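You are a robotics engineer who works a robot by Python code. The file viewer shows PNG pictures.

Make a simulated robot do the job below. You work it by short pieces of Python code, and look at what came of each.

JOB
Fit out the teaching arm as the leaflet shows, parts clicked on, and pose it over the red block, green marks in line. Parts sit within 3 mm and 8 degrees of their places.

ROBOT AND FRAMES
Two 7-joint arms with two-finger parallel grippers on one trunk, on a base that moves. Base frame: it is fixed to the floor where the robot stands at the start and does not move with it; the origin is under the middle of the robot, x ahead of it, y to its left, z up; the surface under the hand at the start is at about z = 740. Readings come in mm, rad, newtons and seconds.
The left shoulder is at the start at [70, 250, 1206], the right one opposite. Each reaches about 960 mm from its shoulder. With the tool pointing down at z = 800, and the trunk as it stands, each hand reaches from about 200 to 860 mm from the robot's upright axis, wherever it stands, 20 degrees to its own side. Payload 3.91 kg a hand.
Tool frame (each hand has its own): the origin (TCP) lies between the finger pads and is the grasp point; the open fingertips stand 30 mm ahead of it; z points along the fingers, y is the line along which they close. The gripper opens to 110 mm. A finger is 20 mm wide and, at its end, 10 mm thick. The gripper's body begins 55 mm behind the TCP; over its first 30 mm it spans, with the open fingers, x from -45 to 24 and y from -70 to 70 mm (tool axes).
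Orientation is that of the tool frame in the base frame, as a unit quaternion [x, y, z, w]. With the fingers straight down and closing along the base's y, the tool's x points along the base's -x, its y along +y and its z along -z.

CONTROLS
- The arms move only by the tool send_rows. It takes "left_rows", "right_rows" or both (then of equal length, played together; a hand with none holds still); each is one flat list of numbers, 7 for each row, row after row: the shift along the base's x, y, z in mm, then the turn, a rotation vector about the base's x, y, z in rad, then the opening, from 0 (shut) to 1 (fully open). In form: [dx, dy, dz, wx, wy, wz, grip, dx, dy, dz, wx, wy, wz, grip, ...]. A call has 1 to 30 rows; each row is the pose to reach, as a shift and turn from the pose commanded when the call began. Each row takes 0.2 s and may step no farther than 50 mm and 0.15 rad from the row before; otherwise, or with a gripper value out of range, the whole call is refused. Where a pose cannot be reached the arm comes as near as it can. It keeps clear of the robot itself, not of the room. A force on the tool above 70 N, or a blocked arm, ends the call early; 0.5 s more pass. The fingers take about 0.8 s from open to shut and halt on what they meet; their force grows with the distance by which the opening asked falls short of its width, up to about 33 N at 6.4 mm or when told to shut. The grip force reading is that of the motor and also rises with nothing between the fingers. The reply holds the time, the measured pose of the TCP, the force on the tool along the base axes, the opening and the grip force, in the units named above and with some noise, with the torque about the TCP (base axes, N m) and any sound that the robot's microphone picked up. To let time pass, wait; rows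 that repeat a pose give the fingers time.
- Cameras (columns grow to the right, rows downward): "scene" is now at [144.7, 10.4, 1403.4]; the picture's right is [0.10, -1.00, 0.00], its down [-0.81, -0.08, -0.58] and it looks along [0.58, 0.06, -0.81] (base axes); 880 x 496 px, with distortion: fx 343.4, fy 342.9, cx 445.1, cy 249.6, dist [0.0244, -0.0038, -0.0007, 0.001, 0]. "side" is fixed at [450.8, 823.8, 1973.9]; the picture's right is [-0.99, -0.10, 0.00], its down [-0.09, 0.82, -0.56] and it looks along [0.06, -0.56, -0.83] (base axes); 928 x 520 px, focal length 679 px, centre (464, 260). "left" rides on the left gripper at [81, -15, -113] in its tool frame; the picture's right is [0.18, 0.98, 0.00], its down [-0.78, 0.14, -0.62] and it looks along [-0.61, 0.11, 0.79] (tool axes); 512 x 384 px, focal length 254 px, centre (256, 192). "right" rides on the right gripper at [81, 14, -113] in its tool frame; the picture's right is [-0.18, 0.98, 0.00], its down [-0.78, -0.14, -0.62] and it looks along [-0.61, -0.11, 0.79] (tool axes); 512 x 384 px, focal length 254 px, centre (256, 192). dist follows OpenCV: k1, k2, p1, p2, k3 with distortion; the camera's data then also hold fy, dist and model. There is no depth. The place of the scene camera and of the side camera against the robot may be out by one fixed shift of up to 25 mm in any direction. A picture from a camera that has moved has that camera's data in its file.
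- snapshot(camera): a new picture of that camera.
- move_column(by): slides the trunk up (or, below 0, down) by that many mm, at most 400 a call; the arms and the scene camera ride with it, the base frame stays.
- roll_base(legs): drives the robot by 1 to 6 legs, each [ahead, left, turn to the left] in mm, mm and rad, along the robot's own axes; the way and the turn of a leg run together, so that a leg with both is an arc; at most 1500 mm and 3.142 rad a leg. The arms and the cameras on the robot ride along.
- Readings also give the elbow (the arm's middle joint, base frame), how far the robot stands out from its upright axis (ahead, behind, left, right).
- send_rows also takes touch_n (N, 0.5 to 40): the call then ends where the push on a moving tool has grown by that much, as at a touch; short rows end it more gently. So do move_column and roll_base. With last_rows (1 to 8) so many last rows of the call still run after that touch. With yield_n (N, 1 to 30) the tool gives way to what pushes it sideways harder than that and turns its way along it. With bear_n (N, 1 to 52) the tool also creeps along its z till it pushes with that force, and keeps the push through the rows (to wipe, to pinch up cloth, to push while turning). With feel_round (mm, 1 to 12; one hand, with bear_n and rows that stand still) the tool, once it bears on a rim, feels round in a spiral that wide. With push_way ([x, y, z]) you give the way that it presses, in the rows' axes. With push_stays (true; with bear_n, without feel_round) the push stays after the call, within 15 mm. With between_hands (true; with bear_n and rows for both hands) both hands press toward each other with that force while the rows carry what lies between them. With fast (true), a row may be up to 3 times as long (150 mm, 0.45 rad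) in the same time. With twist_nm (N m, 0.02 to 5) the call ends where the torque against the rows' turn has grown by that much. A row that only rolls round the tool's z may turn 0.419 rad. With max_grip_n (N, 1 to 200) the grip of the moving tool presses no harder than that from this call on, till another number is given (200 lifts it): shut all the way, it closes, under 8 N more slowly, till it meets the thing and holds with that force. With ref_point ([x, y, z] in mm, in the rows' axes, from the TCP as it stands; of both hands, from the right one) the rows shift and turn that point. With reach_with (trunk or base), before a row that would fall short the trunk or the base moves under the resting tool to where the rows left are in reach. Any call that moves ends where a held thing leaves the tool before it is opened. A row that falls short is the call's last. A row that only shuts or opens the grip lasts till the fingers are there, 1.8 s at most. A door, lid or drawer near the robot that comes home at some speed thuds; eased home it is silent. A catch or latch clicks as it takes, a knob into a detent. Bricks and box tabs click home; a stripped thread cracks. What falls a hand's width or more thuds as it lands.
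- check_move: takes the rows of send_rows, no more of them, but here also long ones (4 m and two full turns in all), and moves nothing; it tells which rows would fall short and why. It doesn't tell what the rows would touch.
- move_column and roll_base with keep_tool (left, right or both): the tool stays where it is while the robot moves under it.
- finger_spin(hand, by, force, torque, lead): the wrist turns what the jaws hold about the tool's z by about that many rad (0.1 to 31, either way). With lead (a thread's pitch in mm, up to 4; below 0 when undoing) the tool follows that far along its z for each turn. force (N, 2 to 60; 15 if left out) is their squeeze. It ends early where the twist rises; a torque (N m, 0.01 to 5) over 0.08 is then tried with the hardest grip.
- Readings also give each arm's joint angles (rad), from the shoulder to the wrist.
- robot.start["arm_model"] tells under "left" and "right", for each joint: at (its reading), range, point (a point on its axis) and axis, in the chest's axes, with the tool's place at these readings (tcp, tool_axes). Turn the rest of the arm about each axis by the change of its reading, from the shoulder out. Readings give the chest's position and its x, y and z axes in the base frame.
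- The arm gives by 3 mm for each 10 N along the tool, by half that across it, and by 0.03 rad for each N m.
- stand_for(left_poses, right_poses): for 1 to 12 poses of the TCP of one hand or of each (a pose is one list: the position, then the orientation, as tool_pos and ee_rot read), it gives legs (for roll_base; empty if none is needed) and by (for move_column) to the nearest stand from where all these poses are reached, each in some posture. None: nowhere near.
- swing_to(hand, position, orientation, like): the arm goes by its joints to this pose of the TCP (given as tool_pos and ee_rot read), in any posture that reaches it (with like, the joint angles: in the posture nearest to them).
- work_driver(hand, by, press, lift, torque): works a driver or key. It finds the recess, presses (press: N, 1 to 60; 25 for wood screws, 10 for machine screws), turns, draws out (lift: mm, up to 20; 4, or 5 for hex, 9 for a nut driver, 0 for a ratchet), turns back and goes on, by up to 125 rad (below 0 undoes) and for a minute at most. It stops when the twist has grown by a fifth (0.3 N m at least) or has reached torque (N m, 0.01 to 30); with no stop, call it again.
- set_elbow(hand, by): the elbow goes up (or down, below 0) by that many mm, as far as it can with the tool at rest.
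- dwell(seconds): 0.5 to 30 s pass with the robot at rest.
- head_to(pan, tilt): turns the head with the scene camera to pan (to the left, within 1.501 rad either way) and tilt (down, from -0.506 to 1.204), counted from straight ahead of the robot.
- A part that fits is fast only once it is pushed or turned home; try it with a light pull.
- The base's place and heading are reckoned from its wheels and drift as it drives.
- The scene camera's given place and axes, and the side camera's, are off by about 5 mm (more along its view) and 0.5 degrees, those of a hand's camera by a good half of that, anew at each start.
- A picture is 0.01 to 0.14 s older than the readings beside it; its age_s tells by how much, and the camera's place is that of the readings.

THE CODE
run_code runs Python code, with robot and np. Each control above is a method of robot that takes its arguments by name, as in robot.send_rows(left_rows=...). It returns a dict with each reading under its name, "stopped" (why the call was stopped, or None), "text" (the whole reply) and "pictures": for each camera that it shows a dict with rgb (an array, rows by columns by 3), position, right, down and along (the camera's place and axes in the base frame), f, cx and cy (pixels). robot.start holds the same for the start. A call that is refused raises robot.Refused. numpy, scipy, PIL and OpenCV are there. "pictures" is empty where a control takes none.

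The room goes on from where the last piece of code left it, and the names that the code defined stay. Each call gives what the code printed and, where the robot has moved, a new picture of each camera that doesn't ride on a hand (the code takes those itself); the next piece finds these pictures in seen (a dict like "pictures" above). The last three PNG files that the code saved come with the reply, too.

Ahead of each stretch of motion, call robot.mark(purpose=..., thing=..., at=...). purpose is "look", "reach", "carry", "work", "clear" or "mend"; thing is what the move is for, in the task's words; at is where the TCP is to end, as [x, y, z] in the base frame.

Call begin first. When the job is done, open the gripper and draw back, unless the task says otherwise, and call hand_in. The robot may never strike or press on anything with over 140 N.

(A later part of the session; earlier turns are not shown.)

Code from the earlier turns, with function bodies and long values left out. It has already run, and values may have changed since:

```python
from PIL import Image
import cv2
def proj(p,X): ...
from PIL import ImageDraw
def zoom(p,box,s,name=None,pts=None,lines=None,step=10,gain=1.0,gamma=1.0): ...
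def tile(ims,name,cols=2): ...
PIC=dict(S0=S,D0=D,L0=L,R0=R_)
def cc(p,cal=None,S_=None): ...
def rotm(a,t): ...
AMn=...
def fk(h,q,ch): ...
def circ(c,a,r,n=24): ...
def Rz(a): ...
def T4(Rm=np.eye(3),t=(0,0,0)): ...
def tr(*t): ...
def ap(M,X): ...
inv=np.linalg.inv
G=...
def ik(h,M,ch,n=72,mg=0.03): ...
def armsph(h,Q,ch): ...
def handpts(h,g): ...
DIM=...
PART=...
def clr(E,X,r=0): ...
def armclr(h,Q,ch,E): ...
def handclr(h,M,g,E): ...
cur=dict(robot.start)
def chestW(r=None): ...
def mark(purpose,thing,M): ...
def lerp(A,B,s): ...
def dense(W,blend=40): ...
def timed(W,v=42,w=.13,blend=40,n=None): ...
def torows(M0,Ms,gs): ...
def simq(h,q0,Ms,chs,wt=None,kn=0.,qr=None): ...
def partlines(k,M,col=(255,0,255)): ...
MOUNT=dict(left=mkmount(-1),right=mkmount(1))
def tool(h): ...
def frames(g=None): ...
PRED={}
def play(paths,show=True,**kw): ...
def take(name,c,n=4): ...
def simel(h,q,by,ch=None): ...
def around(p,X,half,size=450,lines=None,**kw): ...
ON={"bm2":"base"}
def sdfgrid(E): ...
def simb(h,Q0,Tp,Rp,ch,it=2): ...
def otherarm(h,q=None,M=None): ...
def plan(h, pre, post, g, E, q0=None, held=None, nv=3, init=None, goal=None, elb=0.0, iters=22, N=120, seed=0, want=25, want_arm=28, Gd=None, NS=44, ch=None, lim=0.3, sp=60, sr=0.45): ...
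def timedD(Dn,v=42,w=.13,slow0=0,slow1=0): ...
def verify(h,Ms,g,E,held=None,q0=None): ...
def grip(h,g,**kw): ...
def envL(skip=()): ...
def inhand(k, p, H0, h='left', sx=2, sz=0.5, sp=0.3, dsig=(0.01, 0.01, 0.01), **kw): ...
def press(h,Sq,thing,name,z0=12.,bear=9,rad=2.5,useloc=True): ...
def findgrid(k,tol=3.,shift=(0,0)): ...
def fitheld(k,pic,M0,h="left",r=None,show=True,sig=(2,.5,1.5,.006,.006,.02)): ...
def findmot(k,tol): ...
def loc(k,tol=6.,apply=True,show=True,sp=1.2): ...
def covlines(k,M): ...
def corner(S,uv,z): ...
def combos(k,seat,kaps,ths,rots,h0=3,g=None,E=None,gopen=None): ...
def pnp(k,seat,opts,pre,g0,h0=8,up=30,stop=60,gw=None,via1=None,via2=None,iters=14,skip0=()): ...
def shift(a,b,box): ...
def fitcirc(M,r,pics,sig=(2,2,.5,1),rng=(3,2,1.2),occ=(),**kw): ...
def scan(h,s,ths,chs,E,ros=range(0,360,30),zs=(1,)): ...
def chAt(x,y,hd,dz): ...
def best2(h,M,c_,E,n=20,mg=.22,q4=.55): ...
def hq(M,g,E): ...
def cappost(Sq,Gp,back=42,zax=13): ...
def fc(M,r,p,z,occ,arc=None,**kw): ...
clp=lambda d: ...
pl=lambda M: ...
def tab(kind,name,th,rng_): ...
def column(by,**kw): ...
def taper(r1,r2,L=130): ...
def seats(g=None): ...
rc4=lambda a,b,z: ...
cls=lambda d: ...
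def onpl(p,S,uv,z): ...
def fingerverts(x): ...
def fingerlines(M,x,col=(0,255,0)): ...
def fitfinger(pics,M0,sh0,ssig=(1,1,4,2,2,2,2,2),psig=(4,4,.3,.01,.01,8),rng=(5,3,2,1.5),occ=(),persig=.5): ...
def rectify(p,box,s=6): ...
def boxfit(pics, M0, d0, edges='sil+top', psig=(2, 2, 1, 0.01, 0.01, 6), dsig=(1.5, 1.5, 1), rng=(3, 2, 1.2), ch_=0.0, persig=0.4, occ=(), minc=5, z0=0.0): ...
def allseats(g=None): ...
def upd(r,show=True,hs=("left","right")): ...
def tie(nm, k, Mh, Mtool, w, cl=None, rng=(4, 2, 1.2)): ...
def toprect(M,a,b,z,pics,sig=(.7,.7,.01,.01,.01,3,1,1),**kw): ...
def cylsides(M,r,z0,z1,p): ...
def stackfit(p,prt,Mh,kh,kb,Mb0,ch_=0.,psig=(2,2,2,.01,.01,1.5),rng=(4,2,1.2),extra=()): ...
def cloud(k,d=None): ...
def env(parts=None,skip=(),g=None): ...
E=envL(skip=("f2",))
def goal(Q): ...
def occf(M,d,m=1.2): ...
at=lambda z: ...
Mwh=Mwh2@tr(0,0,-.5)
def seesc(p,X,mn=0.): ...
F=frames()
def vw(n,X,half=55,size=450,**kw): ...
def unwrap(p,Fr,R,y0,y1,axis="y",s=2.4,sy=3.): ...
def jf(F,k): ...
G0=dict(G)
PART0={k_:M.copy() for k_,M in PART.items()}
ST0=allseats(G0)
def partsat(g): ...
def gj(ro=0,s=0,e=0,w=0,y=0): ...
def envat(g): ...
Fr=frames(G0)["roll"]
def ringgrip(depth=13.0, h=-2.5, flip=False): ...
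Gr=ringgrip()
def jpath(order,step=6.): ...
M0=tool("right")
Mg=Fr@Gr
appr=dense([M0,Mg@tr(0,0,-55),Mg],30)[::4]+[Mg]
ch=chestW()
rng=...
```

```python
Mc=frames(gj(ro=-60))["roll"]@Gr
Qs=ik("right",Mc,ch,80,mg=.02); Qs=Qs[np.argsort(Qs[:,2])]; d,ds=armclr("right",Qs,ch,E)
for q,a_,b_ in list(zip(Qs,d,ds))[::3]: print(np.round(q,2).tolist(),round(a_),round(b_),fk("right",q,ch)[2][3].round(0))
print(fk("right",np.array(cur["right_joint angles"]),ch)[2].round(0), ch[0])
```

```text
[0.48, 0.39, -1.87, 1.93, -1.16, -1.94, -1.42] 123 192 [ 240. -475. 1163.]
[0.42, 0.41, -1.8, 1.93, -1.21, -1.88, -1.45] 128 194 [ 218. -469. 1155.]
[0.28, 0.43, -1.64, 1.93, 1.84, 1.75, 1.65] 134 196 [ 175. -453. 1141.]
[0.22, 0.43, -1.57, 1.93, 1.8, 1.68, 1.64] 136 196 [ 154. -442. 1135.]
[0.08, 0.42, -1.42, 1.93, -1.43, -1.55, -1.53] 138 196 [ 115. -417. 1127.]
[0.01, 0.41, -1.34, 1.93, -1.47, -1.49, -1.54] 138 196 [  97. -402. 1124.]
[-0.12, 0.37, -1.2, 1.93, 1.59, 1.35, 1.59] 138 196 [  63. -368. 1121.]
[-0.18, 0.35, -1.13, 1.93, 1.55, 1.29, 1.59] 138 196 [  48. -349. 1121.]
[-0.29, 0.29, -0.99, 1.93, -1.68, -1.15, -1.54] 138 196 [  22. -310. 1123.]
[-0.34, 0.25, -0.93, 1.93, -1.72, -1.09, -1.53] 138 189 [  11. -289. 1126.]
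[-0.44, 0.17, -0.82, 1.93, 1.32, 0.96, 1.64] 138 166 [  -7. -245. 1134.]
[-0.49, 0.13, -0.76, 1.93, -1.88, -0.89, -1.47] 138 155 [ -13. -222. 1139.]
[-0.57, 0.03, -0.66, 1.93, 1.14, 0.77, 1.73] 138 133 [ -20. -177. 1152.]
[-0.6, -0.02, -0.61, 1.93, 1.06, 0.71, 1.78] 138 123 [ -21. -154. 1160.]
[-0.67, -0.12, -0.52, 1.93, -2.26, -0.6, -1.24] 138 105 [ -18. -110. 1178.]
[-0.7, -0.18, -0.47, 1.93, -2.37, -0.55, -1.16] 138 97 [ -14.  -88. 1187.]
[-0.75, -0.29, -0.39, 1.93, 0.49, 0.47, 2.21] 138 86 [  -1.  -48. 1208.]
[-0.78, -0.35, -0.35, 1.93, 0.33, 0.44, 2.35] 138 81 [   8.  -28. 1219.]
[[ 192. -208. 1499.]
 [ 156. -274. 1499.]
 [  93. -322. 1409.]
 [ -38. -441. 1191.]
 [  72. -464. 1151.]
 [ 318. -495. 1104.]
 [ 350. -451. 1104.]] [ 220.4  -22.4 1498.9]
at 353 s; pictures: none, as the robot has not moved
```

```python
J=jpath(("ro","s","e","w")); Ms=[frames(gj(**c))["roll"]@Gr for c in J]; q0=np.array(cur["right_joint angles"])
for by in (-15,-30,-45,-60,-80,-100):
    q1,e1,_=simel("right",q0,by,ch)
    Q,bad=simq("right",q1,appr+Ms,ch); Q=Q[len(appr):]; mg=np.minimum(Q-rng[:,0],rng[:,1]-Q); d,ds=armclr("right",Q,ch,E)
    print(by,q1.round(2).tolist(),"miss",round(bad,1),"margin",mg.min(0).round(2).tolist(),"arm",round(d.min()),"self",round(ds.min()),"min|q6|",np.abs(Q[:,5]).min().round(2),"end",Q[-1].round(2).tolist())
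W=[Mg@tr(0,0,-55),Mg]+Ms[2::2]+[Ms[-1]]; print(len(W))
print(robot.check_move(right_rows=torows(tool("right"),W[:30],[56]*len(W[:30])))["text"][:1200])
```

```text
-15 [-0.37, 0.57, -0.14, 1.9, -1.04, 1.15, -1.73] miss 55.0 margin [0.33, 0.01, 2.18, 0.43, 1.5, 1.19, 0.2] arm 131 self 76 min|q6| 0.21 end [-0.56, 0.2, -0.39, 1.56, 0.82, 0.82, -0.69]
-30 [-0.38, 0.48, -0.06, 1.9, -1.12, 1.24, -1.68] miss 55.1 margin [0.33, 0.01, 2.18, 0.43, 1.4, 1.19, 0.21] arm 131 self 76 min|q6| 0.2 end [-0.56, 0.2, -0.39, 1.56, 0.82, 0.82, -0.69]
-45 [-0.38, 0.37, 0.02, 1.9, -1.21, 1.34, -1.64] miss 54.8 margin [0.33, 0.01, 2.18, 0.44, 1.32, 1.16, 0.17] arm 131 self 76 min|q6| 0.22 end [-0.56, 0.2, -0.39, 1.56, 0.82, 0.82, -0.69]
-60 [-0.37, 0.25, 0.12, 1.9, -1.3, 1.47, -1.59] miss 55.2 margin [0.33, 0.01, 2.18, 0.43, 1.24, 1.0, 0.21] arm 131 self 76 min|q6| 0.19 end [-0.56, 0.2, -0.39, 1.56, 0.82, 0.82, -0.69]
-80 [-0.29, -0.07, 0.37, 1.9, -1.52, 1.81, -1.54] miss 54.8 margin [0.33, 0.01, 2.18, 0.44, 1.12, 0.76, 0.17] arm 131 self 74 min|q6| 0.22 end [-0.56, 0.2, -0.39, 1.56, 0.82, 0.82, -0.69]
-100 [-0.27, -0.12, 0.42, 1.9, -1.56, 1.87, -1.54] miss 54.7 margin [0.33, 0.01, 2.18, 0.44, 1.12, 0.76, 0.17] arm 131 self 74 min|q6| 0.22 end [-0.56, 0.2, -0.39, 1.56, 0.82, 0.82, -0.69]
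28
right hand would fall short: row 6, 7, 8, 9, 10, 11 (row 6: the arm would meet the robot's body; short by 2.0 mm and 0.157 rad; another posture of the arm reaches the last pose; with reach_with the robot looks for a place from which the rows are in reach)
at 353 s; pictures: scene, side
```

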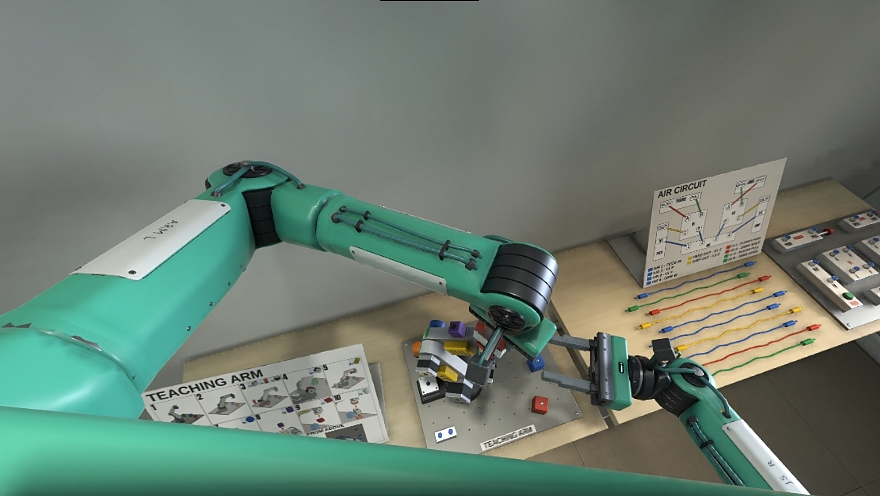

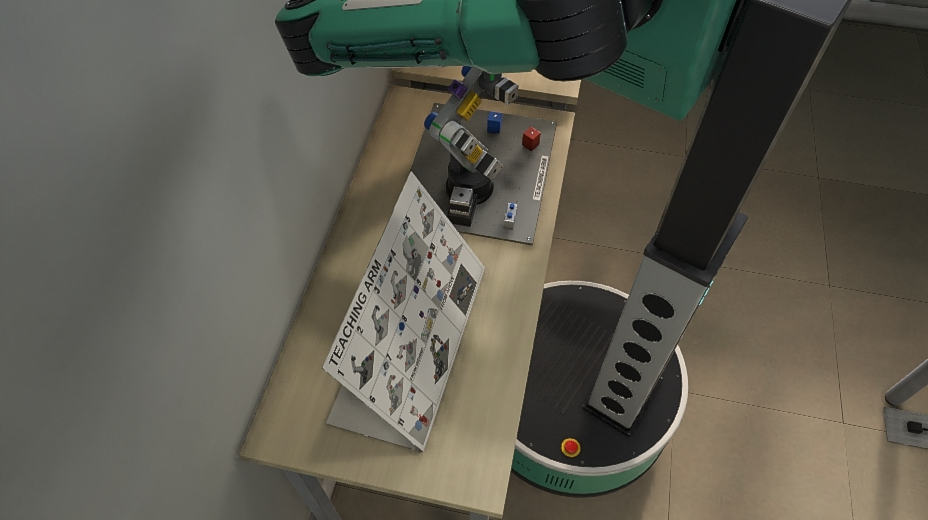

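```python
for by in (15,30,45,60,80,100,130):
    q1,e1,_=simel("right",q0,by,ch)
    Q,bad=simq("right",q1,appr+Ms,ch); Q=Q[len(appr):]; mg=np.minimum(Q-rng[:,0],rng[:,1]-Q); d,ds=armclr("right",Q,ch,E)
    print(by,q1.round(2).tolist(),e1.round(0),"miss",round(bad,1),"margin",mg.min(0).round(2).tolist(),"arm",round(d.min()),"self",round(ds.min()),"min|q6|",np.abs(Q[:,5]).min().round(2),"\n   grip",Q[0].round(2).tolist(),"rolled",Q[10].round(2).tolist(),"end",Q[-1].round(2).tolist())
```

```text
15 [-0.32, 0.74, -0.31, 1.9, -0.86, 1.0, -1.86] [ -37. -469. 1207.] miss 55.0 margin [0.33, 0.01, 2.14, 0.43, 1.76, 1.19, 0.2] arm 131 self 76 min|q6| 0.21 
   grip [-0.45, 0.43, -0.43, 2.03, -1.09, 0.38, -1.92] rolled [-0.81, -0.39, -0.2, 2.08, -0.82, 0.21, -2.74] end [-0.56, 0.2, -0.39, 1.56, 0.82, 0.82, -0.69]
30 [-0.28, 0.81, -0.39, 1.9, -0.77, 0.94, -1.92] [ -34. -492. 1221.] miss 54.7 margin [0.33, 0.01, 2.08, 0.44, 1.87, 1.19, 0.17] arm 132 self 76 min|q6| 0.22 
   grip [-0.42, 0.49, -0.49, 2.03, -0.95, 0.32, -2.03] rolled [-0.81, -0.39, -0.2, 2.07, -0.79, 0.22, -2.77] end [-0.56, 0.2, -0.39, 1.56, 0.82, 0.82, -0.69]
45 [-0.24, 0.87, -0.48, 1.9, -0.68, 0.89, -1.99] [ -28. -515. 1237.] miss 54.8 margin [0.33, 0.01, 2.02, 0.44, 1.98, 1.19, 0.17] arm 132 self 76 min|q6| 0.2 
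   grip [-0.39, 0.53, -0.54, 2.03, -0.79, 0.28, -2.16] rolled [-0.81, -0.39, -0.2, 2.07, -0.8, 0.22, -2.76] end [-0.56, 0.2, -0.39, 1.56, 0.82, 0.82, -0.69]
60 [-0.18, 0.93, -0.58, 1.9, -0.58, 0.85, -2.07] [ -20. -535. 1251.] miss 53.3 margin [0.33, 0.01, 1.98, 0.46, 2.01, 1.18, 0.09] arm 132 self 77 min|q6| 0.17 
   grip [-0.36, 0.57, -0.58, 2.03, -0.64, 0.25, -2.29] rolled [-0.82, -0.39, -0.19, 2.06, -0.71, 0.25, -2.85] end [-0.55, 0.21, -0.41, 1.56, 0.85, 0.83, -0.71]
80 [-0.08, 1.0, -0.74, 1.9, -0.43, 0.8, -2.19] [  -6. -561. 1272.] miss 48.5 margin [0.33, 0.01, 1.92, 0.46, 1.97, 1.15, 0.01] arm 133 self 77 min|q6| 0.15 
   grip [-0.32, 0.61, -0.64, 2.03, -0.4, 0.22, -2.5] rolled [-0.82, -0.39, -0.2, 2.03, -0.56, 0.3, -2.99] end [-0.54, 0.24, -0.44, 1.56, 0.89, 0.85, -0.73]
100 [0.05, 1.07, -0.92, 1.9, -0.28, 0.76, -2.32] [  11. -585. 1292.] miss 48.5 margin [0.33, 0.01, 1.87, 0.46, 1.97, 1.15, 0.01] arm 133 self 77 min|q6| 0.14 
   grip [-0.29, 0.65, -0.7, 2.03, -0.14, 0.2, -2.75] rolled [-0.82, -0.39, -0.2, 2.03, -0.56, 0.3, -2.99] end [-0.54, 0.24, -0.44, 1.56, 0.89, 0.85, -0.73]
130 [0.32, 1.13, -1.27, 1.9, -0.03, 0.74, -2.54] [  42. -615. 1321.] miss 48.5 margin [0.33, 0.01, 1.81, 0.46, 1.97, 1.15, 0.01] arm 134 self 77 min|q6| 0.14 
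   grip [-0.25, 0.68, -0.75, 2.03, 0.11, 0.2, -2.97] rolled [-0.82, -0.39, -0.2, 2.03, -0.56, 0.3, -2.99] end [-0.54, 0.24, -0.44, 1.56, 0.89, 0.85, -0.73]
at 353 s; pictures: none, as the robot has not moved
```

```python
Tp=np.array([M[:3,3] for M in Ms]); Rp=np.array([M[:3,:3] for M in Ms])
J2=jpath(("ro","s","e","w"),3.); 
def trial(ch,Gr_,J_=J2,show=6):
    Ms_=[frames(gj(**c))["roll"]@Gr_ for c in J_]; Qs=ik("right",Ms_[0],ch,60,mg=.1)
    if not len(Qs): return []
    Tp=np.broadcast_to(np.array([M[:3,3] for M in Ms_]),(len(Qs),len(Ms_),3)); Rp=np.broadcast_to(np.array([M[:3,:3] for M in Ms_]),(len(Qs),len(Ms_),3,3))
    Q,err=simb("right",Qs.copy(),Tp,Rp,ch); mg=np.minimum(Q-rng[:,0],rng[:,1]-Q).min((1,2)); out=[]
    for i in np.argsort(-mg)[:show]:
        d,ds=armclr("right",Q[i],ch,E); out.append((round(float(mg[i]),2),round(float(err[i]),1),round(d.min()),round(ds.min()),round(float(np.abs(Q[i][:,5]).min()),2),Qs[i].round(2).tolist(),Q[i][20].round(2).tolist(),Q[i][-1].round(2).tolist()))
    return out
for fl_ in (False,True):
    for o in trial(ch,ringgrip(flip=fl_),show=8): print(fl_,o)
```

```text
False (0.46, 0.8, 131, 196, 0.65, [0.44, 0.88, -1.63, 2.03, -1.74, -0.65, -0.86], [0.02, 0.41, -1.35, 1.93, -1.46, -1.49, -1.54], [-0.06, 0.61, -1.3, 1.56, -1.55, -1.44, 2.19])
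False (0.46, 0.9, 131, 159, 0.38, [0.05, 0.84, -1.15, 2.03, -2.05, -0.38, -0.68], [-0.47, 0.14, -0.78, 1.93, -1.86, -0.91, -1.48], [-0.3, 0.51, -0.92, 1.56, -1.78, -1.2, 2.22])
False (0.46, 0.9, 131, 196, 0.56, [0.31, 0.88, -1.47, 2.03, -1.82, -0.56, -0.82], [-0.12, 0.37, -1.19, 1.93, -1.55, -1.35, -1.55], [-0.14, 0.59, -1.18, 1.56, -1.62, -1.37, 2.2])
False (0.46, 0.9, 131, 196, 0.47, [0.18, 0.87, -1.31, 2.03, -1.92, -0.47, -0.77], [-0.28, 0.3, -1.01, 1.93, -1.66, -1.17, -1.54], [-0.22, 0.56, -1.06, 1.56, -1.69, -1.29, 2.2])
False (0.39, 0.8, 131, 196, 0.74, [0.58, 0.87, -1.8, 2.03, -1.68, -0.74, -0.88], [0.14, 0.43, -1.49, 1.93, -1.39, -1.61, -1.52], [0.01, 0.63, -1.4, 1.56, -1.49, -1.5, 2.2])
False (0.29, 0.7, 131, 195, 0.83, [0.7, 0.85, -1.95, 2.03, -1.62, -0.83, -0.89], [0.25, 0.43, -1.61, 1.93, -1.32, -1.72, -1.5], [0.07, 0.63, -1.5, 1.56, -1.44, -1.56, 2.2])
False (0.28, 1.3, 132, 105, 0.23, [-0.06, 0.8, -1.01, 2.03, -2.24, -0.31, -0.53], [-0.67, -0.12, -0.52, 1.93, -2.26, -0.6, -1.24], [-0.37, 0.46, -0.8, 1.56, -1.88, -1.11, 2.24])
False (0.2, 0.7, 131, 193, 0.92, [0.81, 0.81, -2.1, 2.03, -1.57, -0.92, -0.89], [0.35, 0.42, -1.72, 1.93, -1.26, -1.81, -1.47], [0.13, 0.63, -1.58, 1.56, -1.39, -1.61, 2.21])
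True (0.46, 0.9, 131, 159, 0.38, [0.05, 0.84, -1.16, 2.03, 1.09, 0.38, -0.68], [-0.47, 0.15, -0.78, 1.93, 1.29, 0.91, -1.48], [-0.3, 0.51, -0.92, 1.56, 1.36, 1.2, 2.22])
True (0.46, 0.8, 131, 196, 0.65, [0.44, 0.88, -1.63, 2.03, 1.4, 0.65, -0.86], [0.02, 0.41, -1.35, 1.93, 1.68, 1.49, -1.54], [-0.06, 0.61, -1.3, 1.56, 1.59, 1.44, 2.2])
True (0.46, 0.9, 131, 196, 0.47, [0.18, 0.87, -1.31, 2.03, 1.22, 0.47, -0.77], [-0.27, 0.3, -1.01, 1.93, 1.48, 1.17, -1.54], [-0.22, 0.56, -1.06, 1.56, 1.45, 1.29, 2.2])
True (0.46, 0.9, 131, 196, 0.56, [0.31, 0.88, -1.47, 2.03, 1.32, 0.56, -0.82], [-0.12, 0.37, -1.19, 1.93, 1.59, 1.35, -1.55], [-0.14, 0.59, -1.18, 1.56, 1.53, 1.37, 2.2])
True (0.39, 0.8, 131, 196, 0.74, [0.58, 0.87, -1.8, 2.03, 1.46, 0.74, -0.88], [0.14, 0.43, -1.49, 1.93, 1.75, 1.61, -1.52], [0.01, 0.63, -1.4, 1.56, 1.65, 1.5, 2.2])
True (0.29, 0.7, 131, 195, 0.83, [0.7, 0.85, -1.95, 2.03, 1.52, 0.83, -0.89], [0.25, 0.43, -1.61, 1.93, 1.82, 1.72, -1.5], [0.07, 0.63, -1.5, 1.56, 1.71, 1.56, 2.2])
True (0.28, 1.3, 132, 105, 0.23, [-0.06, 0.8, -1.01, 2.03, 0.9, 0.31, -0.53], [-0.67, -0.12, -0.52, 1.93, 0.88, 0.6, -1.24], [-0.37, 0.46, -0.8, 1.56, 1.27, 1.11, 2.24])
True (0.2, 0.7, 131, 193, 0.92, [0.81, 0.81, -2.1, 2.03, 1.57, 0.92, -0.89], [0.35, 0.42, -1.72, 1.93, 1.89, 1.81, -1.47], [0.13, 0.64, -1.58, 1.56, 1.75, 1.61, 2.21])
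at 353 s; pictures: none, as the robot has not moved
```

```python
Gr=ringgrip(flip=True); Mg=Fr@Gr; Mpre=Mg@tr(0,0,-62); M0=tool("right")
def rollpath(A,B,sgn,n=26):
    # straight shift; the turn is split in a roll about the tool's z (the long way as told) and the small rest
    B0=B@T4(Rz(-180*sgn)); out=[]
    for s in np.linspace(0,1,n+1)[1:]: out.append(lerp(A,B0,s)@T4(Rz(180*sgn*s)))
    return out
Msf=[frames(gj(**c))["roll"]@Gr for c in J2]
for by in (0,60,100,130,160,190):
  for sgn in (1,-1):
    q1,e1,_=simel("right",q0,by,ch) if by else (q0,np.zeros(3),0)
    A=rollpath(M0,Mpre,sgn)+[Mg@tr(0,0,z) for z in(-45,-30,-15)]
    Q,bad=simq("right",q1,A+Msf,ch); mg=np.minimum(Q-rng[:,0],rng[:,1]-Q); d,ds=armclr("right",Q,ch,E); n=len(A)
    if bad<5: print(by,sgn,q1.round(2).tolist(),e1.round(0),"miss",round(bad,1),"margin",mg.min(0).round(2).tolist(),"arm",round(d.min()),"self",round(ds.min()),"min|q6|",np.abs(Q[:,5]).min().round(2),"\n   grip",Q[n].round(2).tolist(),"rolled",Q[n+20].round(2).tolist(),"end",Q[-1].round(2).tolist())
    else: print(by,sgn,"miss",round(bad))
# hand clearance along the posing path
for c in J2[::8]+[J2[-1]]:
    g=gj(**c); Eg=envat(g); M=frames(g)["roll"]@Gr; f_,b_=handpts("right",36)
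    print({a_:round(b_) for a_,b_ in c.items()},clr({k_:v for k_,v in Eg.items() if k_ not in("wr","fl","wh","peg_fl")},ap(M,f_)),clr(Eg,ap(M,b_)))
```

```text
0 1 [-0.35, 0.66, -0.22, 1.9, -0.95, 1.07, -1.79] [0. 0. 0.] miss 0.2 margin [0.35, 0.02, 1.84, 0.44, 1.73, 0.97, 0.71] arm 134 self 77 min|q6| 0.14 
   grip [-0.27, 0.66, -0.72, 2.03, -0.02, 0.2, 0.29] rolled [-0.79, -0.38, -0.33, 1.93, 0.23, 0.43, -0.71] end [-0.45, 0.38, -0.65, 1.56, 1.13, 1.0, 2.29]
0 -1 miss 136
60 1 [-0.18, 0.93, -0.58, 1.9, -0.58, 0.85, -2.07] [ -20. -535. 1251.] miss 0.2 margin [0.39, 0.1, 1.67, 0.44, 1.68, 0.96, 0.73] arm 133 self 85 min|q6| 0.16 
   grip [-0.15, 0.75, -0.89, 2.03, 0.63, 0.25, -0.3] rolled [-0.76, -0.3, -0.38, 1.93, 0.46, 0.46, -0.9] end [-0.42, 0.41, -0.71, 1.56, 1.19, 1.05, 2.27]
60 -1 miss 136
100 1 [0.05, 1.07, -0.92, 1.9, -0.28, 0.76, -2.32] [  11. -585. 1292.] miss 0.2 margin [0.59, 0.49, 1.38, 0.44, 1.53, 0.83, 0.77] arm 131 self 145 min|q6| 0.35 
   grip [0.03, 0.83, -1.12, 2.03, 1.05, 0.36, -0.65] rolled [-0.52, 0.09, -0.71, 1.93, 1.21, 0.83, -1.45] end [-0.32, 0.5, -0.89, 1.56, 1.34, 1.18, 2.22]
100 -1 miss 136
130 1 [0.32, 1.13, -1.27, 1.9, -0.03, 0.74, -2.54] [  42. -615. 1321.] miss 0.2 margin [0.92, 0.76, 1.06, 0.44, 1.23, 0.65, 0.55] arm 131 self 196 min|q6| 0.54 
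   grip [0.28, 0.88, -1.44, 2.03, 1.3, 0.54, -0.82] rolled [-0.14, 0.36, -1.16, 1.93, 1.57, 1.32, -1.55] end [-0.15, 0.59, -1.16, 1.56, 1.51, 1.35, 2.2]
130 -1 miss 136
160 1 [0.66, 1.14, -1.7, 1.9, 0.24, 0.76, -2.76] [  82. -639. 1351.] miss 0.2 margin [1.17, 0.83, 0.67, 0.44, 1.08, 0.37, 0.33] arm 131 self 196 min|q6| 0.67 
   grip [0.6, 0.87, -1.83, 2.03, 1.48, 0.75, -0.88] rolled [0.17, 0.43, -1.51, 1.93, 1.77, 1.64, -1.52] end [0.02, 0.63, -1.42, 1.56, 1.66, 1.51, 2.2]
160 -1 miss 136
190 1 [0.97, 1.1, -2.09, 1.9, 0.48, 0.81, -2.97] [ 127. -655. 1378.] miss 0.2 margin [1.3, 0.82, 0.32, 0.44, 0.95, 0.16, 0.12] arm 130 self 192 min|q6| 0.79 
   grip [0.86, 0.79, -2.15, 2.03, 1.59, 0.96, -0.89] rolled [0.39, 0.42, -1.76, 1.93, 1.91, 1.84, -1.46] end [0.15, 0.63, -1.61, 1.56, 1.77, 1.62, 2.22]
190 -1 miss 136
{'ro': 0, 's': 0, 'e': 0, 'w': 0} (15.2, 'fo') (24.3, 'sm2')
{'ro': -24, 's': 0, 'e': 0, 'w': 0} (15.5, 'fo') (17.2, 'sm2')
{'ro': -48, 's': 0, 'e': 0, 'w': 0} (17.8, 'fo') (15.4, 'sm2')
{'ro': -60, 's': -12, 'e': 0, 'w': 0} (19.9, 'fo') (16.9, 'sm2')
{'ro': -60, 's': -36, 'e': 0, 'w': 0} (19.9, 'fo') (16.9, 'sm2')
{'ro': -60, 's': -60, 'e': 0, 'w': 0} (19.9, 'fo') (16.9, 'sm2')
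{'ro': -60, 's': -60, 'e': 24, 'w': 0} (19.9, 'fo') (16.9, 'sm2')
{'ro': -60, 's': -60, 'e': 30, 'w': -18} (19.9, 'fo') (16.9, 'sm2')
{'ro': -60, 's': -60, 'e': 30, 'w': -42} (19.9, 'fo') (16.9, 'sm2')
{'ro': -60, 's': -60, 'e': 30, 'w': -66} (19.9, 'fo') (16.9, 'sm2')
{'ro': -60, 's': -60, 'e': 30, 'w': -90} (19.9, 'fo') (16.9, 'sm2')
{'ro': -60, 's': -60, 'e': 30, 'w': -114} (19.9, 'fo') (16.9, 'sm2')
{'ro': -60, 's': -60, 'e': 30, 'w': -138} (18.8, 'fo') (16.9, 'sm2')
{'ro': -60, 's': -60, 'e': 30, 'w': -150} (16.0, 'fo') (16.9, 'sm2')
at 353 s; pictures: none, as the robot has not moved
```

```python
q=cc(PIC["R208"]); F=frames(G0)
def ringlines(Frl,dz=0,R=18.): return [(circ(ap(Frl,[0,0,z+dz]),Frl[:3,2],R,48),c_) for z,c_ in((0,(255,0,255)),(-15,(0,255,255)))]
hub=[(circ(ap(F["wr"],[0,y,0]),F["wr"][:3,1],G0["wr"],48),(255,255,0)) for y in(-39,0)]+[(circ(ap(F["wr"],[0,y,0]),F["wr"][:3,1],20.5,48),(0,255,0)) for y in(2,26.8)]
X=ap(Fr,[0,0,-15])
tile([around(q,X,65,size=800),around(q,X,65,size=800,lines=ringlines(Fr)+hub+partlines("fl",PART["fl"],(255,128,0))+partlines("wh",Mwh,(0,255,0)))],"a.png",2)
print((inv(Fr)@PART["fl"])[:3,3],(inv(Fr)@PART["wh"])[:3,3])
```

```text
[0.  0.  0.8] [ 0.   0.  15.2]
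at 353 s; pictures: a.png
```

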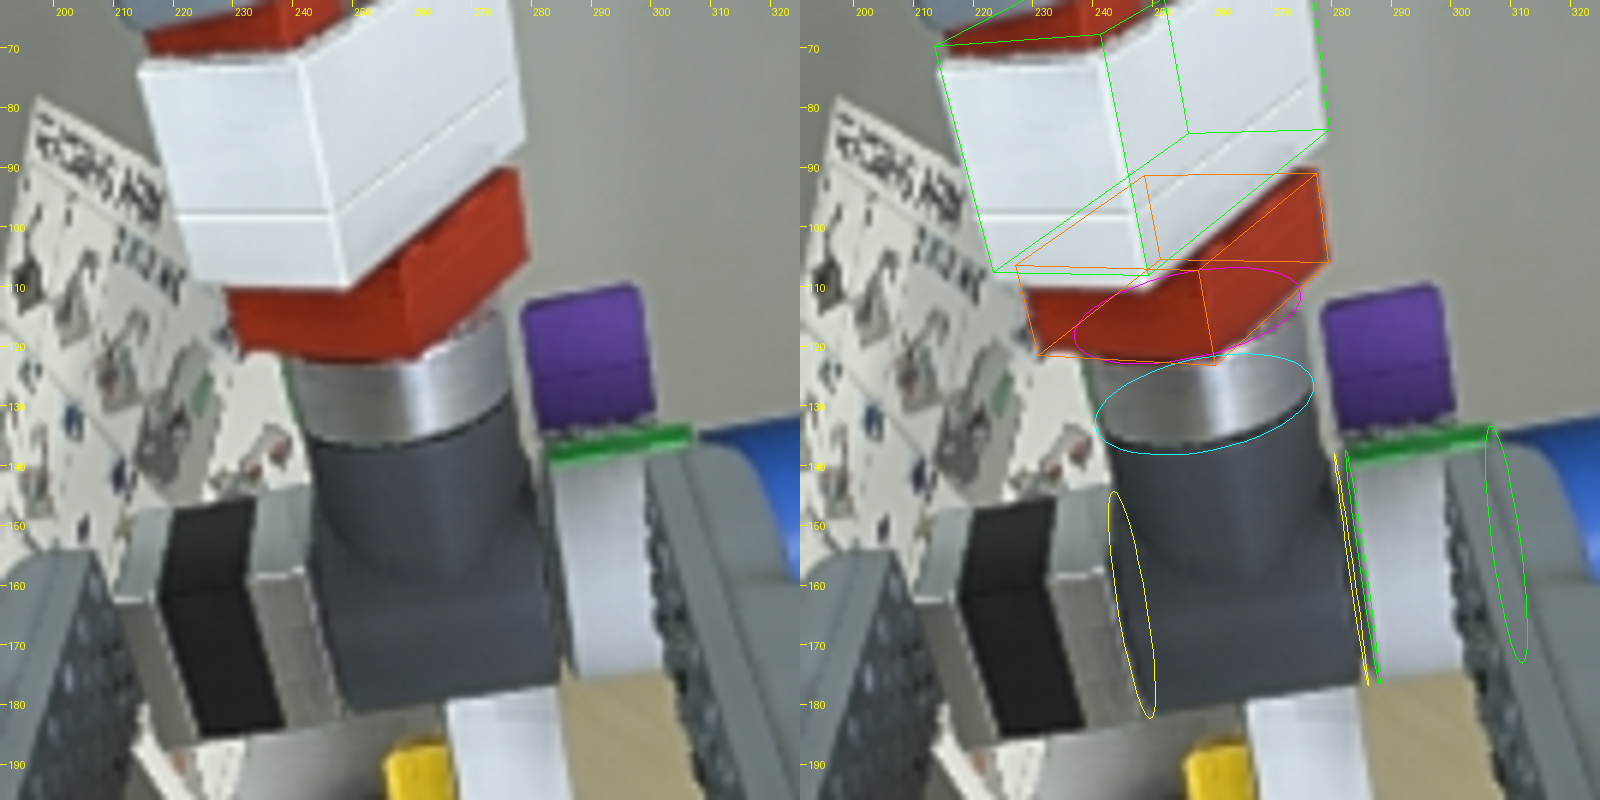

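```python
Tur=frames(G0)["tur"]; aX,aY=Tur[:3,0],Tur[:3,1]; up=np.array([0,0,1.])
def armpt(x,y,z): p_=ap(Tur,[x,y,0]); p_[2]=z; return p_
def lookpose(tilt,az=0.):
    d=rotm(up,np.radians(az))@aX; z=d*np.sin(np.radians(tilt))-up*np.cos(np.radians(tilt)); x=-d*np.cos(np.radians(tilt))-up*np.sin(np.radians(tilt)); return np.c_[x,np.cross(z,x),z]
ML=tool("left"); E=envL(); Gd=sdfgrid(E); gf=gj(-59.9,-59.9,29.8,-150); Ff=frames(gf)
for tilt,az,X,Y,Z in ((15,0,-45,0,1170),(15,20,-45,-20,1170),(20,20,-60,-20,1170)):
    MP=T4(lookpose(tilt,az),armpt(X,Y,Z)); c=MP@MOUNT["left"]
    pc=dict(position=c[:3,3],right=c[:3,0],down=c[:3,1],along=c[:3,2],f=254.,cx=256,cy=192)
    P_=np.array([ap(Ff["sh"],[-23,0,18]),ap(Ff["fo"],[-7,0,26]),ap(Ff["fo"],[140,0,18]),ap(Ff["fo"],[78,14,50])]); v=(P_-c[:3,3])@c[:3,:3]
    print((v[:,:2]/v[:,2:]*254+[256,192]).round(0).tolist(),v[:,2].round(0),handclr("left",MP,60,E))
    pl=plan("left",[ML,tr(0,0,52)@ML],[MP],24,E,Gd=Gd,nv=2,iters=12,init=dict(via=[ML[:3,3]+[0,10,70],MP[:3,3]+[-20,-25,50]]))
```

```text
[[263.0, 20.0], [247.0, 135.0], [236.0, 196.0], [247.0, 191.0]] [335. 325. 446. 379.] ((40.6, 'wh'), (64.5, 'f1'))
{'c': 2.9, 'hand': 13, 'short': 0, 'arm': 31, 'armend': 38, 'self': 122, 'lim': 0.32, 'j': 6, 'err': 0.8, 'Lq': 1.9, 'Lt': 207, 'La': 1.2, 'minq6': 1.34} elbow by 0 q [1.13, 0.56, -1.54, 2.15, 1.17, -1.34, -0.12]
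[[271.0, 26.0], [233.0, 133.0], [196.0, 188.0], [215.0, 186.0]] [340. 323. 432. 374.] ((38.8, 'wh'), (63.2, 'f1'))
{'c': 3.0, 'hand': 13, 'short': 0, 'arm': 31, 'armend': 37, 'self': 122, 'lim': 0.27, 'j': 4, 'err': 0.8, 'Lq': 1.5, 'Lt': 195, 'La': 0.9, 'minq6': 1.35} elbow by 0 q [1.14, 0.56, -1.6, 2.25, 1.04, -1.35, 0.34]
[[269.0, 15.0], [230.0, 126.0], [195.0, 176.0], [213.0, 177.0]] [332. 328. 443. 385.] ((49.0, 'wh'), (78.3, 'f1'))
{'c': 3.7, 'hand': 13, 'short': 0, 'arm': 28, 'armend': 45, 'self': 122, 'lim': 0.23, 'j': 4, 'err': 0.8, 'Lq': 1.6, 'Lt': 196, 'La': 0.9, 'minq6': 1.25} elbow by 0 q [1.11, 0.65, -1.59, 2.28, 1.0, -1.25, 0.29]
at 353 s; pictures: none, as the robot has not moved
```

```python
MP=T4(lookpose(20,12),armpt(-62,-12,1172))
pl=plan("left",[ML,tr(0,0,55)@ML],[MP],60,E,Gd=Gd,nv=2,iters=14,init=dict(via=[ML[:3,3]+[0,10,70],MP[:3,3]+[-25,-30,55]]))
rows=timedD(pl["Ms"],slow0=50,slow1=40); n=len(rows); i0=next(i for i,M in enumerate(rows) if M[2,3]-ML[2,3]>50)
gs=list(np.interp(np.arange(n),[i0+1,n-1],[22,110]))
cl_=[min(clr(E,ap(M,P_))[0] for P_ in handpts("left",g_)) for M,g_ in zip(rows,gs)]; print(n,i0,np.round(cl_).tolist(),np.round(gs).tolist())
if min(cl_[i0:])>10:
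    mark("clear","second red finger",MP); grip("left",22)
    r=play({"left":(rows,gs)})
    p=take("L210","left"); q=take("R210","right")
    tile([zoom(p,(60,0,460,260),2),zoom(q,(60,0,460,260),2)],"a.png",2)
```

```text
{'c': 3.2, 'hand': 17, 'short': 0, 'arm': 28, 'armend': 45, 'self': 122, 'lim': 0.27, 'j': 4, 'err': 0.4, 'Lq': 1.7, 'Lt': 205, 'La': 1.0, 'minq6': 1.24} elbow by 0 q [1.11, 0.66, -1.56, 2.25, 1.09, -1.24, 0.09]
12 2 [4.0, 4.0, 23.0, 31.0, 27.0, 30.0, 26.0, 27.0, 37.0, 50.0, 58.0, 62.0] [22.0, 22.0, 22.0, 22.0, 33.0, 44.0, 55.0, 66.0, 77.0, 88.0, 99.0, 110.0]
grip left 22.2 0.0 F [-0.3, 0.1, 0.0] T [0.0, -0.05, -0.02] None None
t 357.0 stopped: None {}
  left [ 573.8 -166.1 1171.6] F [0.4, 0.2, 1.0] T [-0.01, -0.02, 0.01] w 109.4 0.0 q [1.11, 0.66, -1.57, 2.26, 1.08, -1.23, 0.1]
  err left [ 0.5  1.3 -0.4] 0.13
at 357 s; pictures: scene, side, a.png
```

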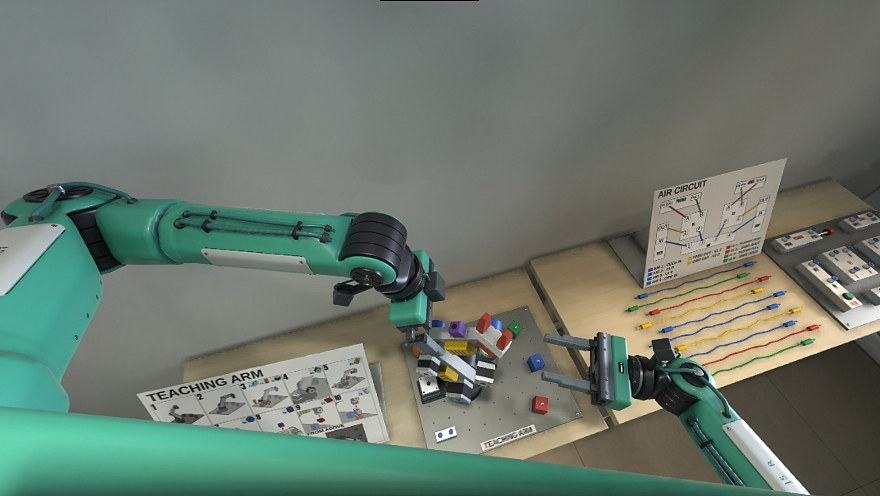

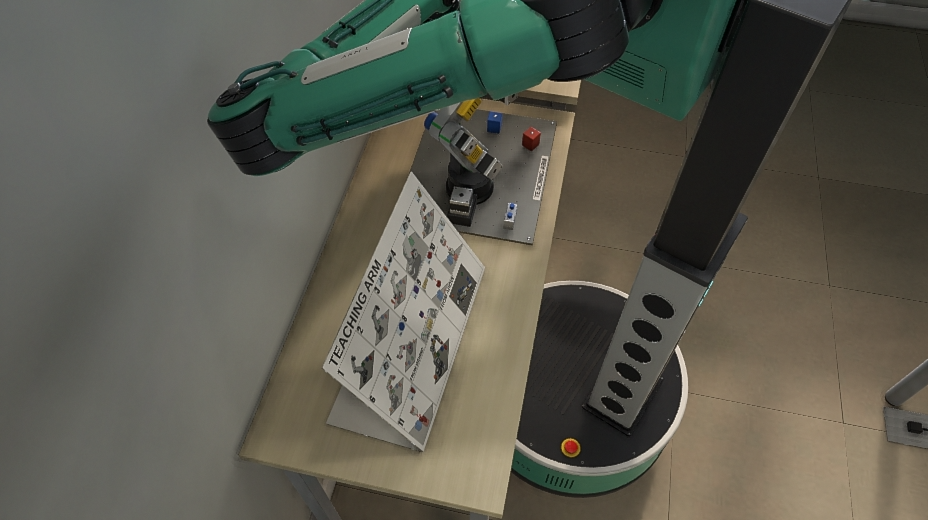

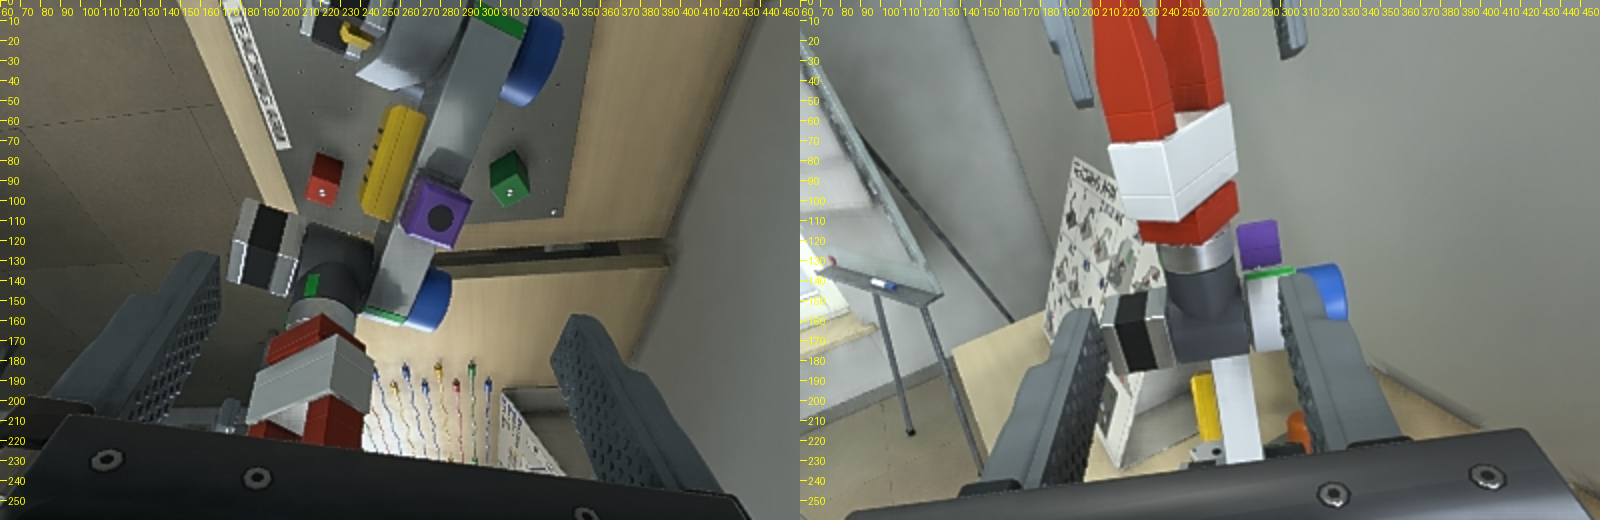

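```python
Gr=ringgrip(h=-1.5,flip=True); Mg=Fr@Gr; Mpre=Mg@tr(0,0,-66); M0=tool("right"); q0=np.array(cur["right_joint angles"]); ch=chestW()
ER=env(); ER.update(otherarm("right"))
q1,e1,pth=simel("right",q0,125,ch); print(q1.round(2),e1, [x.min().round() for x in armclr("right",pth,ch,ER)])
A=rollpath(M0,Mpre,1); verify("right",A,56,ER,q0=q1)
Q,bad=simq("right",q1,A,ch); C,r_=armsph("right",Q,ch); print("to other arm",min((ER[k_](C)-r_).min() for k_ in("o_arm","o_hand")))
verify("right",[Mg@tr(0,0,z) for z in np.linspace(-66,0,12)],54,ER,q0=Q[-1])
Msf=[frames(gj(**c))["roll"]@Gr for c in J2]; Q2,bad=simq("right",Q[-1],[Mg@tr(0,0,-30)]+Msf,ch); C,r_=armsph("right",Q2,ch); print("to other arm",min((ER[k_](C)-r_).min() for k_ in("o_arm","o_hand")),bad)
print(min(clr({k_:ER[k_] for k_ in("o_arm","o_hand")},ap(M,np.concatenate(handpts("right",36)))) for M in Msf))
```

```text
[ 0.3  1.1 -1.2  1.9 -0.1  0.7 -2.5] [  37.1 -610.1 1316.1] [np.float64(246.0), np.float64(268.0)]
verify n 26 fing (19.7, 'sm2', 23) body (83.4, 'sm2', 25) held None arm 199 25 miss 0.1 q [0.2, 1.02, -1.45, 2.08, 1.13, 0.63, -0.68]
to other arm 266.7227646780767
verify n 12 fing (9.0, 'wr', 8) body (24.9, 'sm2', 11) held None arm 133 11 miss 0.1 q [0.23, 0.88, -1.38, 2.03, 1.27, 0.51, -0.8]
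to other arm 119.80762724551741 0.19216089462520358
(33.0, 'o_hand')
at 357 s; pictures: none, as the robot has not moved
```

```python
mark("reach","teaching arm's roll ring",Mg)
r=robot.set_elbow(hand="right",by=125); upd(r); PRED["right"]=(None,0)
q1=np.array(cur["right_joint angles"]); M0=tool("right"); print(M0[:3,3], q1.round(2))
A=rollpath(M0,Mpre,1); Q,bad=simq("right",q1,A+[Mg@tr(0,0,-30)]+Msf,chestW()); mg=np.minimum(Q-rng[:,0],rng[:,1]-Q); print(bad,mg.min(0).round(2),Q[len(A)].round(2))
if bad<2 and mg.min()>.3:
    rows=timedD([M0]+A,w=.14); r=play({"right":(rows,list(np.linspace(56,54,len(rows))))})
    q=take("R211","right"); p=take("L211","left")
    X=ap(Fr,[0,0,-10])
    tile([around(q,X,65,size=800),around(q,X,65,size=800,lines=ringlines(Fr)+hub+partlines("fl",PART["fl"],(255,128,0))+partlines("wh",PART["wh"],(0,255,0)))],"a.png",2)
```

```text
t 359.0 stopped: None {}
  left [ 573.2 -166.7 1171. ] F [0.5, 1.4, 0.2] T [0.02, -0.03, -0.03] w 109.4 0.0 q [1.11, 0.66, -1.57, 2.26, 1.08, -1.24, 0.11]
  right [ 433.1 -343.9 1101.3] F [-0.3, -0.3, 0.5] T [0.02, 0.03, -0.02] w 56.0 0.1 q [0.25, 1.12, -1.18, 1.9, -0.09, 0.74, -2.49]
[ 433.1 -343.9 1101.3] [ 0.2  1.1 -1.2  1.9 -0.1  0.7 -2.5]
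0.19532801084142193 [0.8 0.7 1.1 0.4 1.3 0.7 0.6] [ 0.2  0.9 -1.4  2.1  1.2  0.5 -0.7]
t 364.8 stopped: None {}
  right [ 432.8 -277.  1093.3] F [0.3, 0.2, -0.6] T [-0.04, 0.0, 0.01] w 54.5 0.0 q [0.16, 1.02, -1.4, 2.08, 1.1, 0.61, -0.67]
  err right [0.2 0.9 0.6] 0.09
at 365 s; pictures: scene, side, a.png
```

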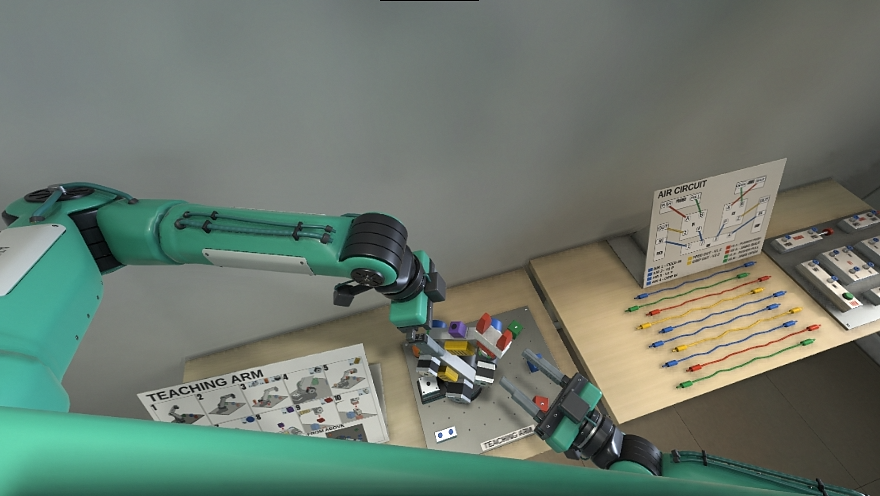

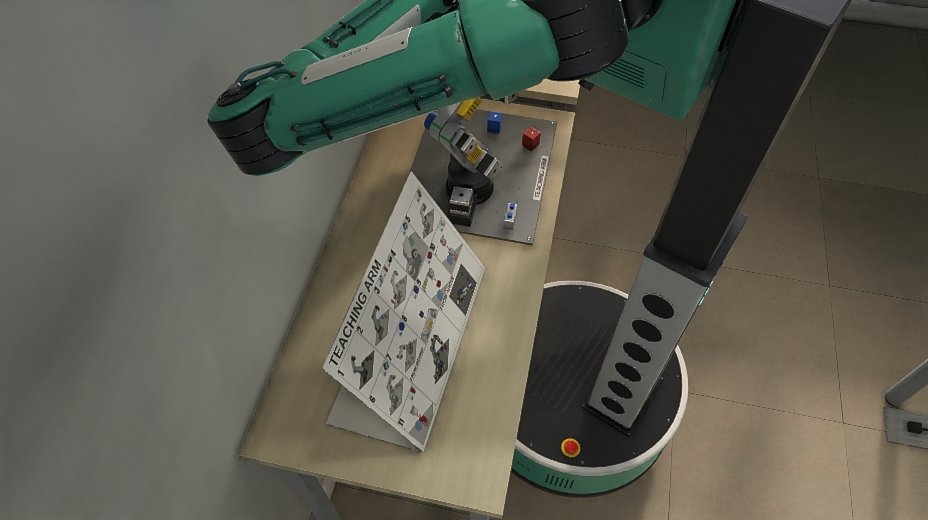

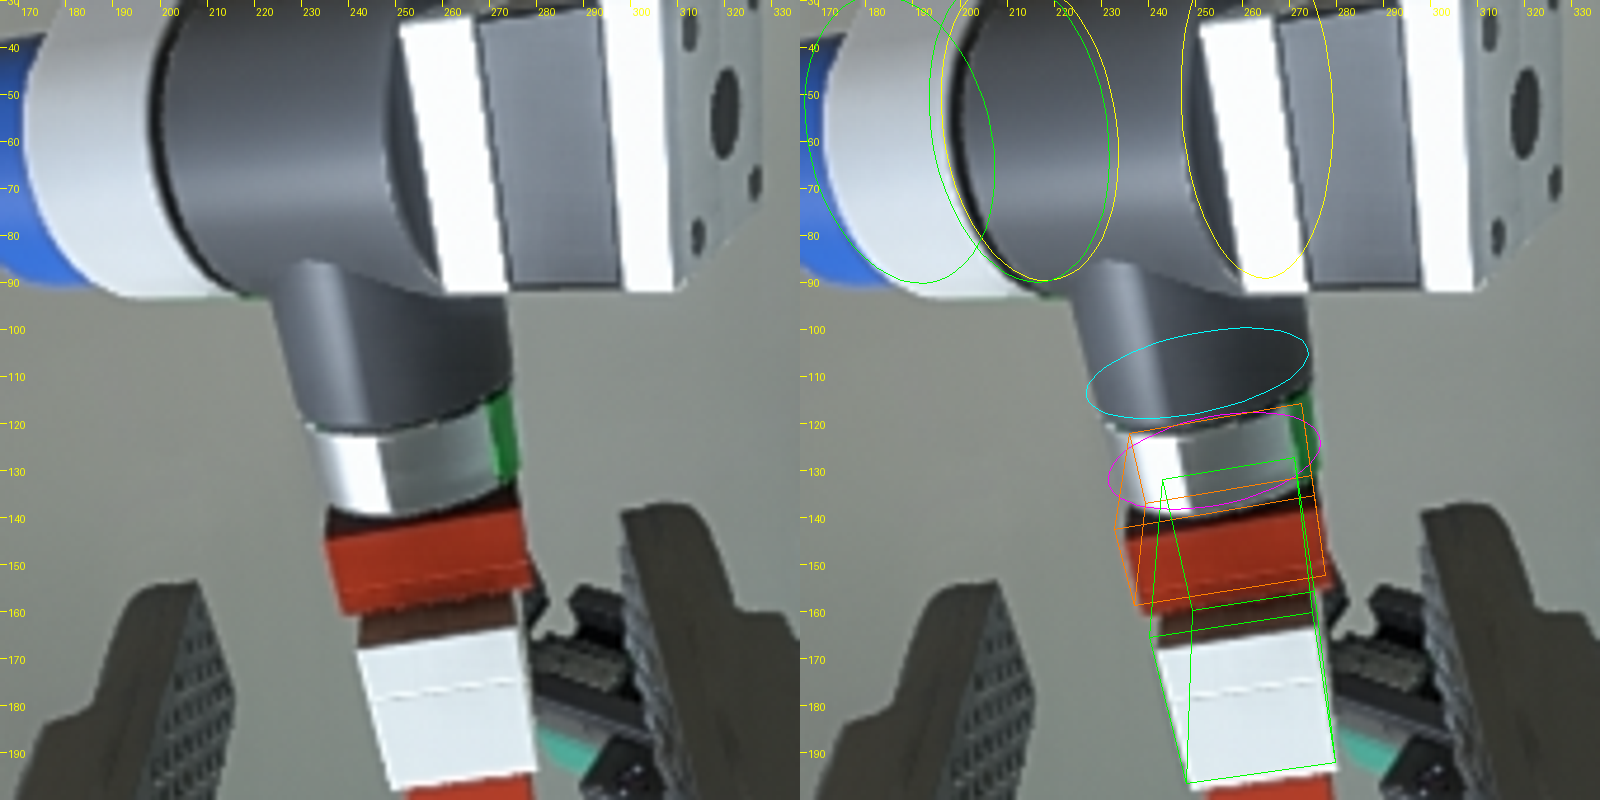

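```python
Mg=Fr@ringgrip(h=0.,flip=True)@tr(0,1.0,0)
r=play({"right":(timed([tool("right"),Mg],v=20),None)})
q=take("R212","right"); p=take("L212","left")
X=ap(Fr,[0,0,-5]); Mt=tool("right")
pads=[(ap(Mt,[[-10,s*27.25,-30],[10,s*27.25,-30],[10,s*27.25,30],[-10,s*27.25,30],[-10,s*27.25,-30]]),(255,255,0)) for s in(1,-1)]
tile([around(q,X,55,size=700,gamma=.7),around(q,X,55,size=700,gamma=.7,lines=ringlines(Fr,1.5)+pads),around(p,X,55,size=700),around(p,X,55,size=700,lines=ringlines(Fr,1.5)+pads)],"a.png",2)
```

```text
t 366.3 stopped: None {}
  right [ 492.9 -250.  1093.3] F [-0.1, -0.5, -0.5] T [0.01, -0.01, -0.01] w 54.5 0.1 q [0.2, 0.87, -1.34, 2.04, 1.25, 0.49, -0.8]
  err right [ 0.2  0.7 -0.8] 0.07
at 366 s; pictures: scene, side, a.png
```

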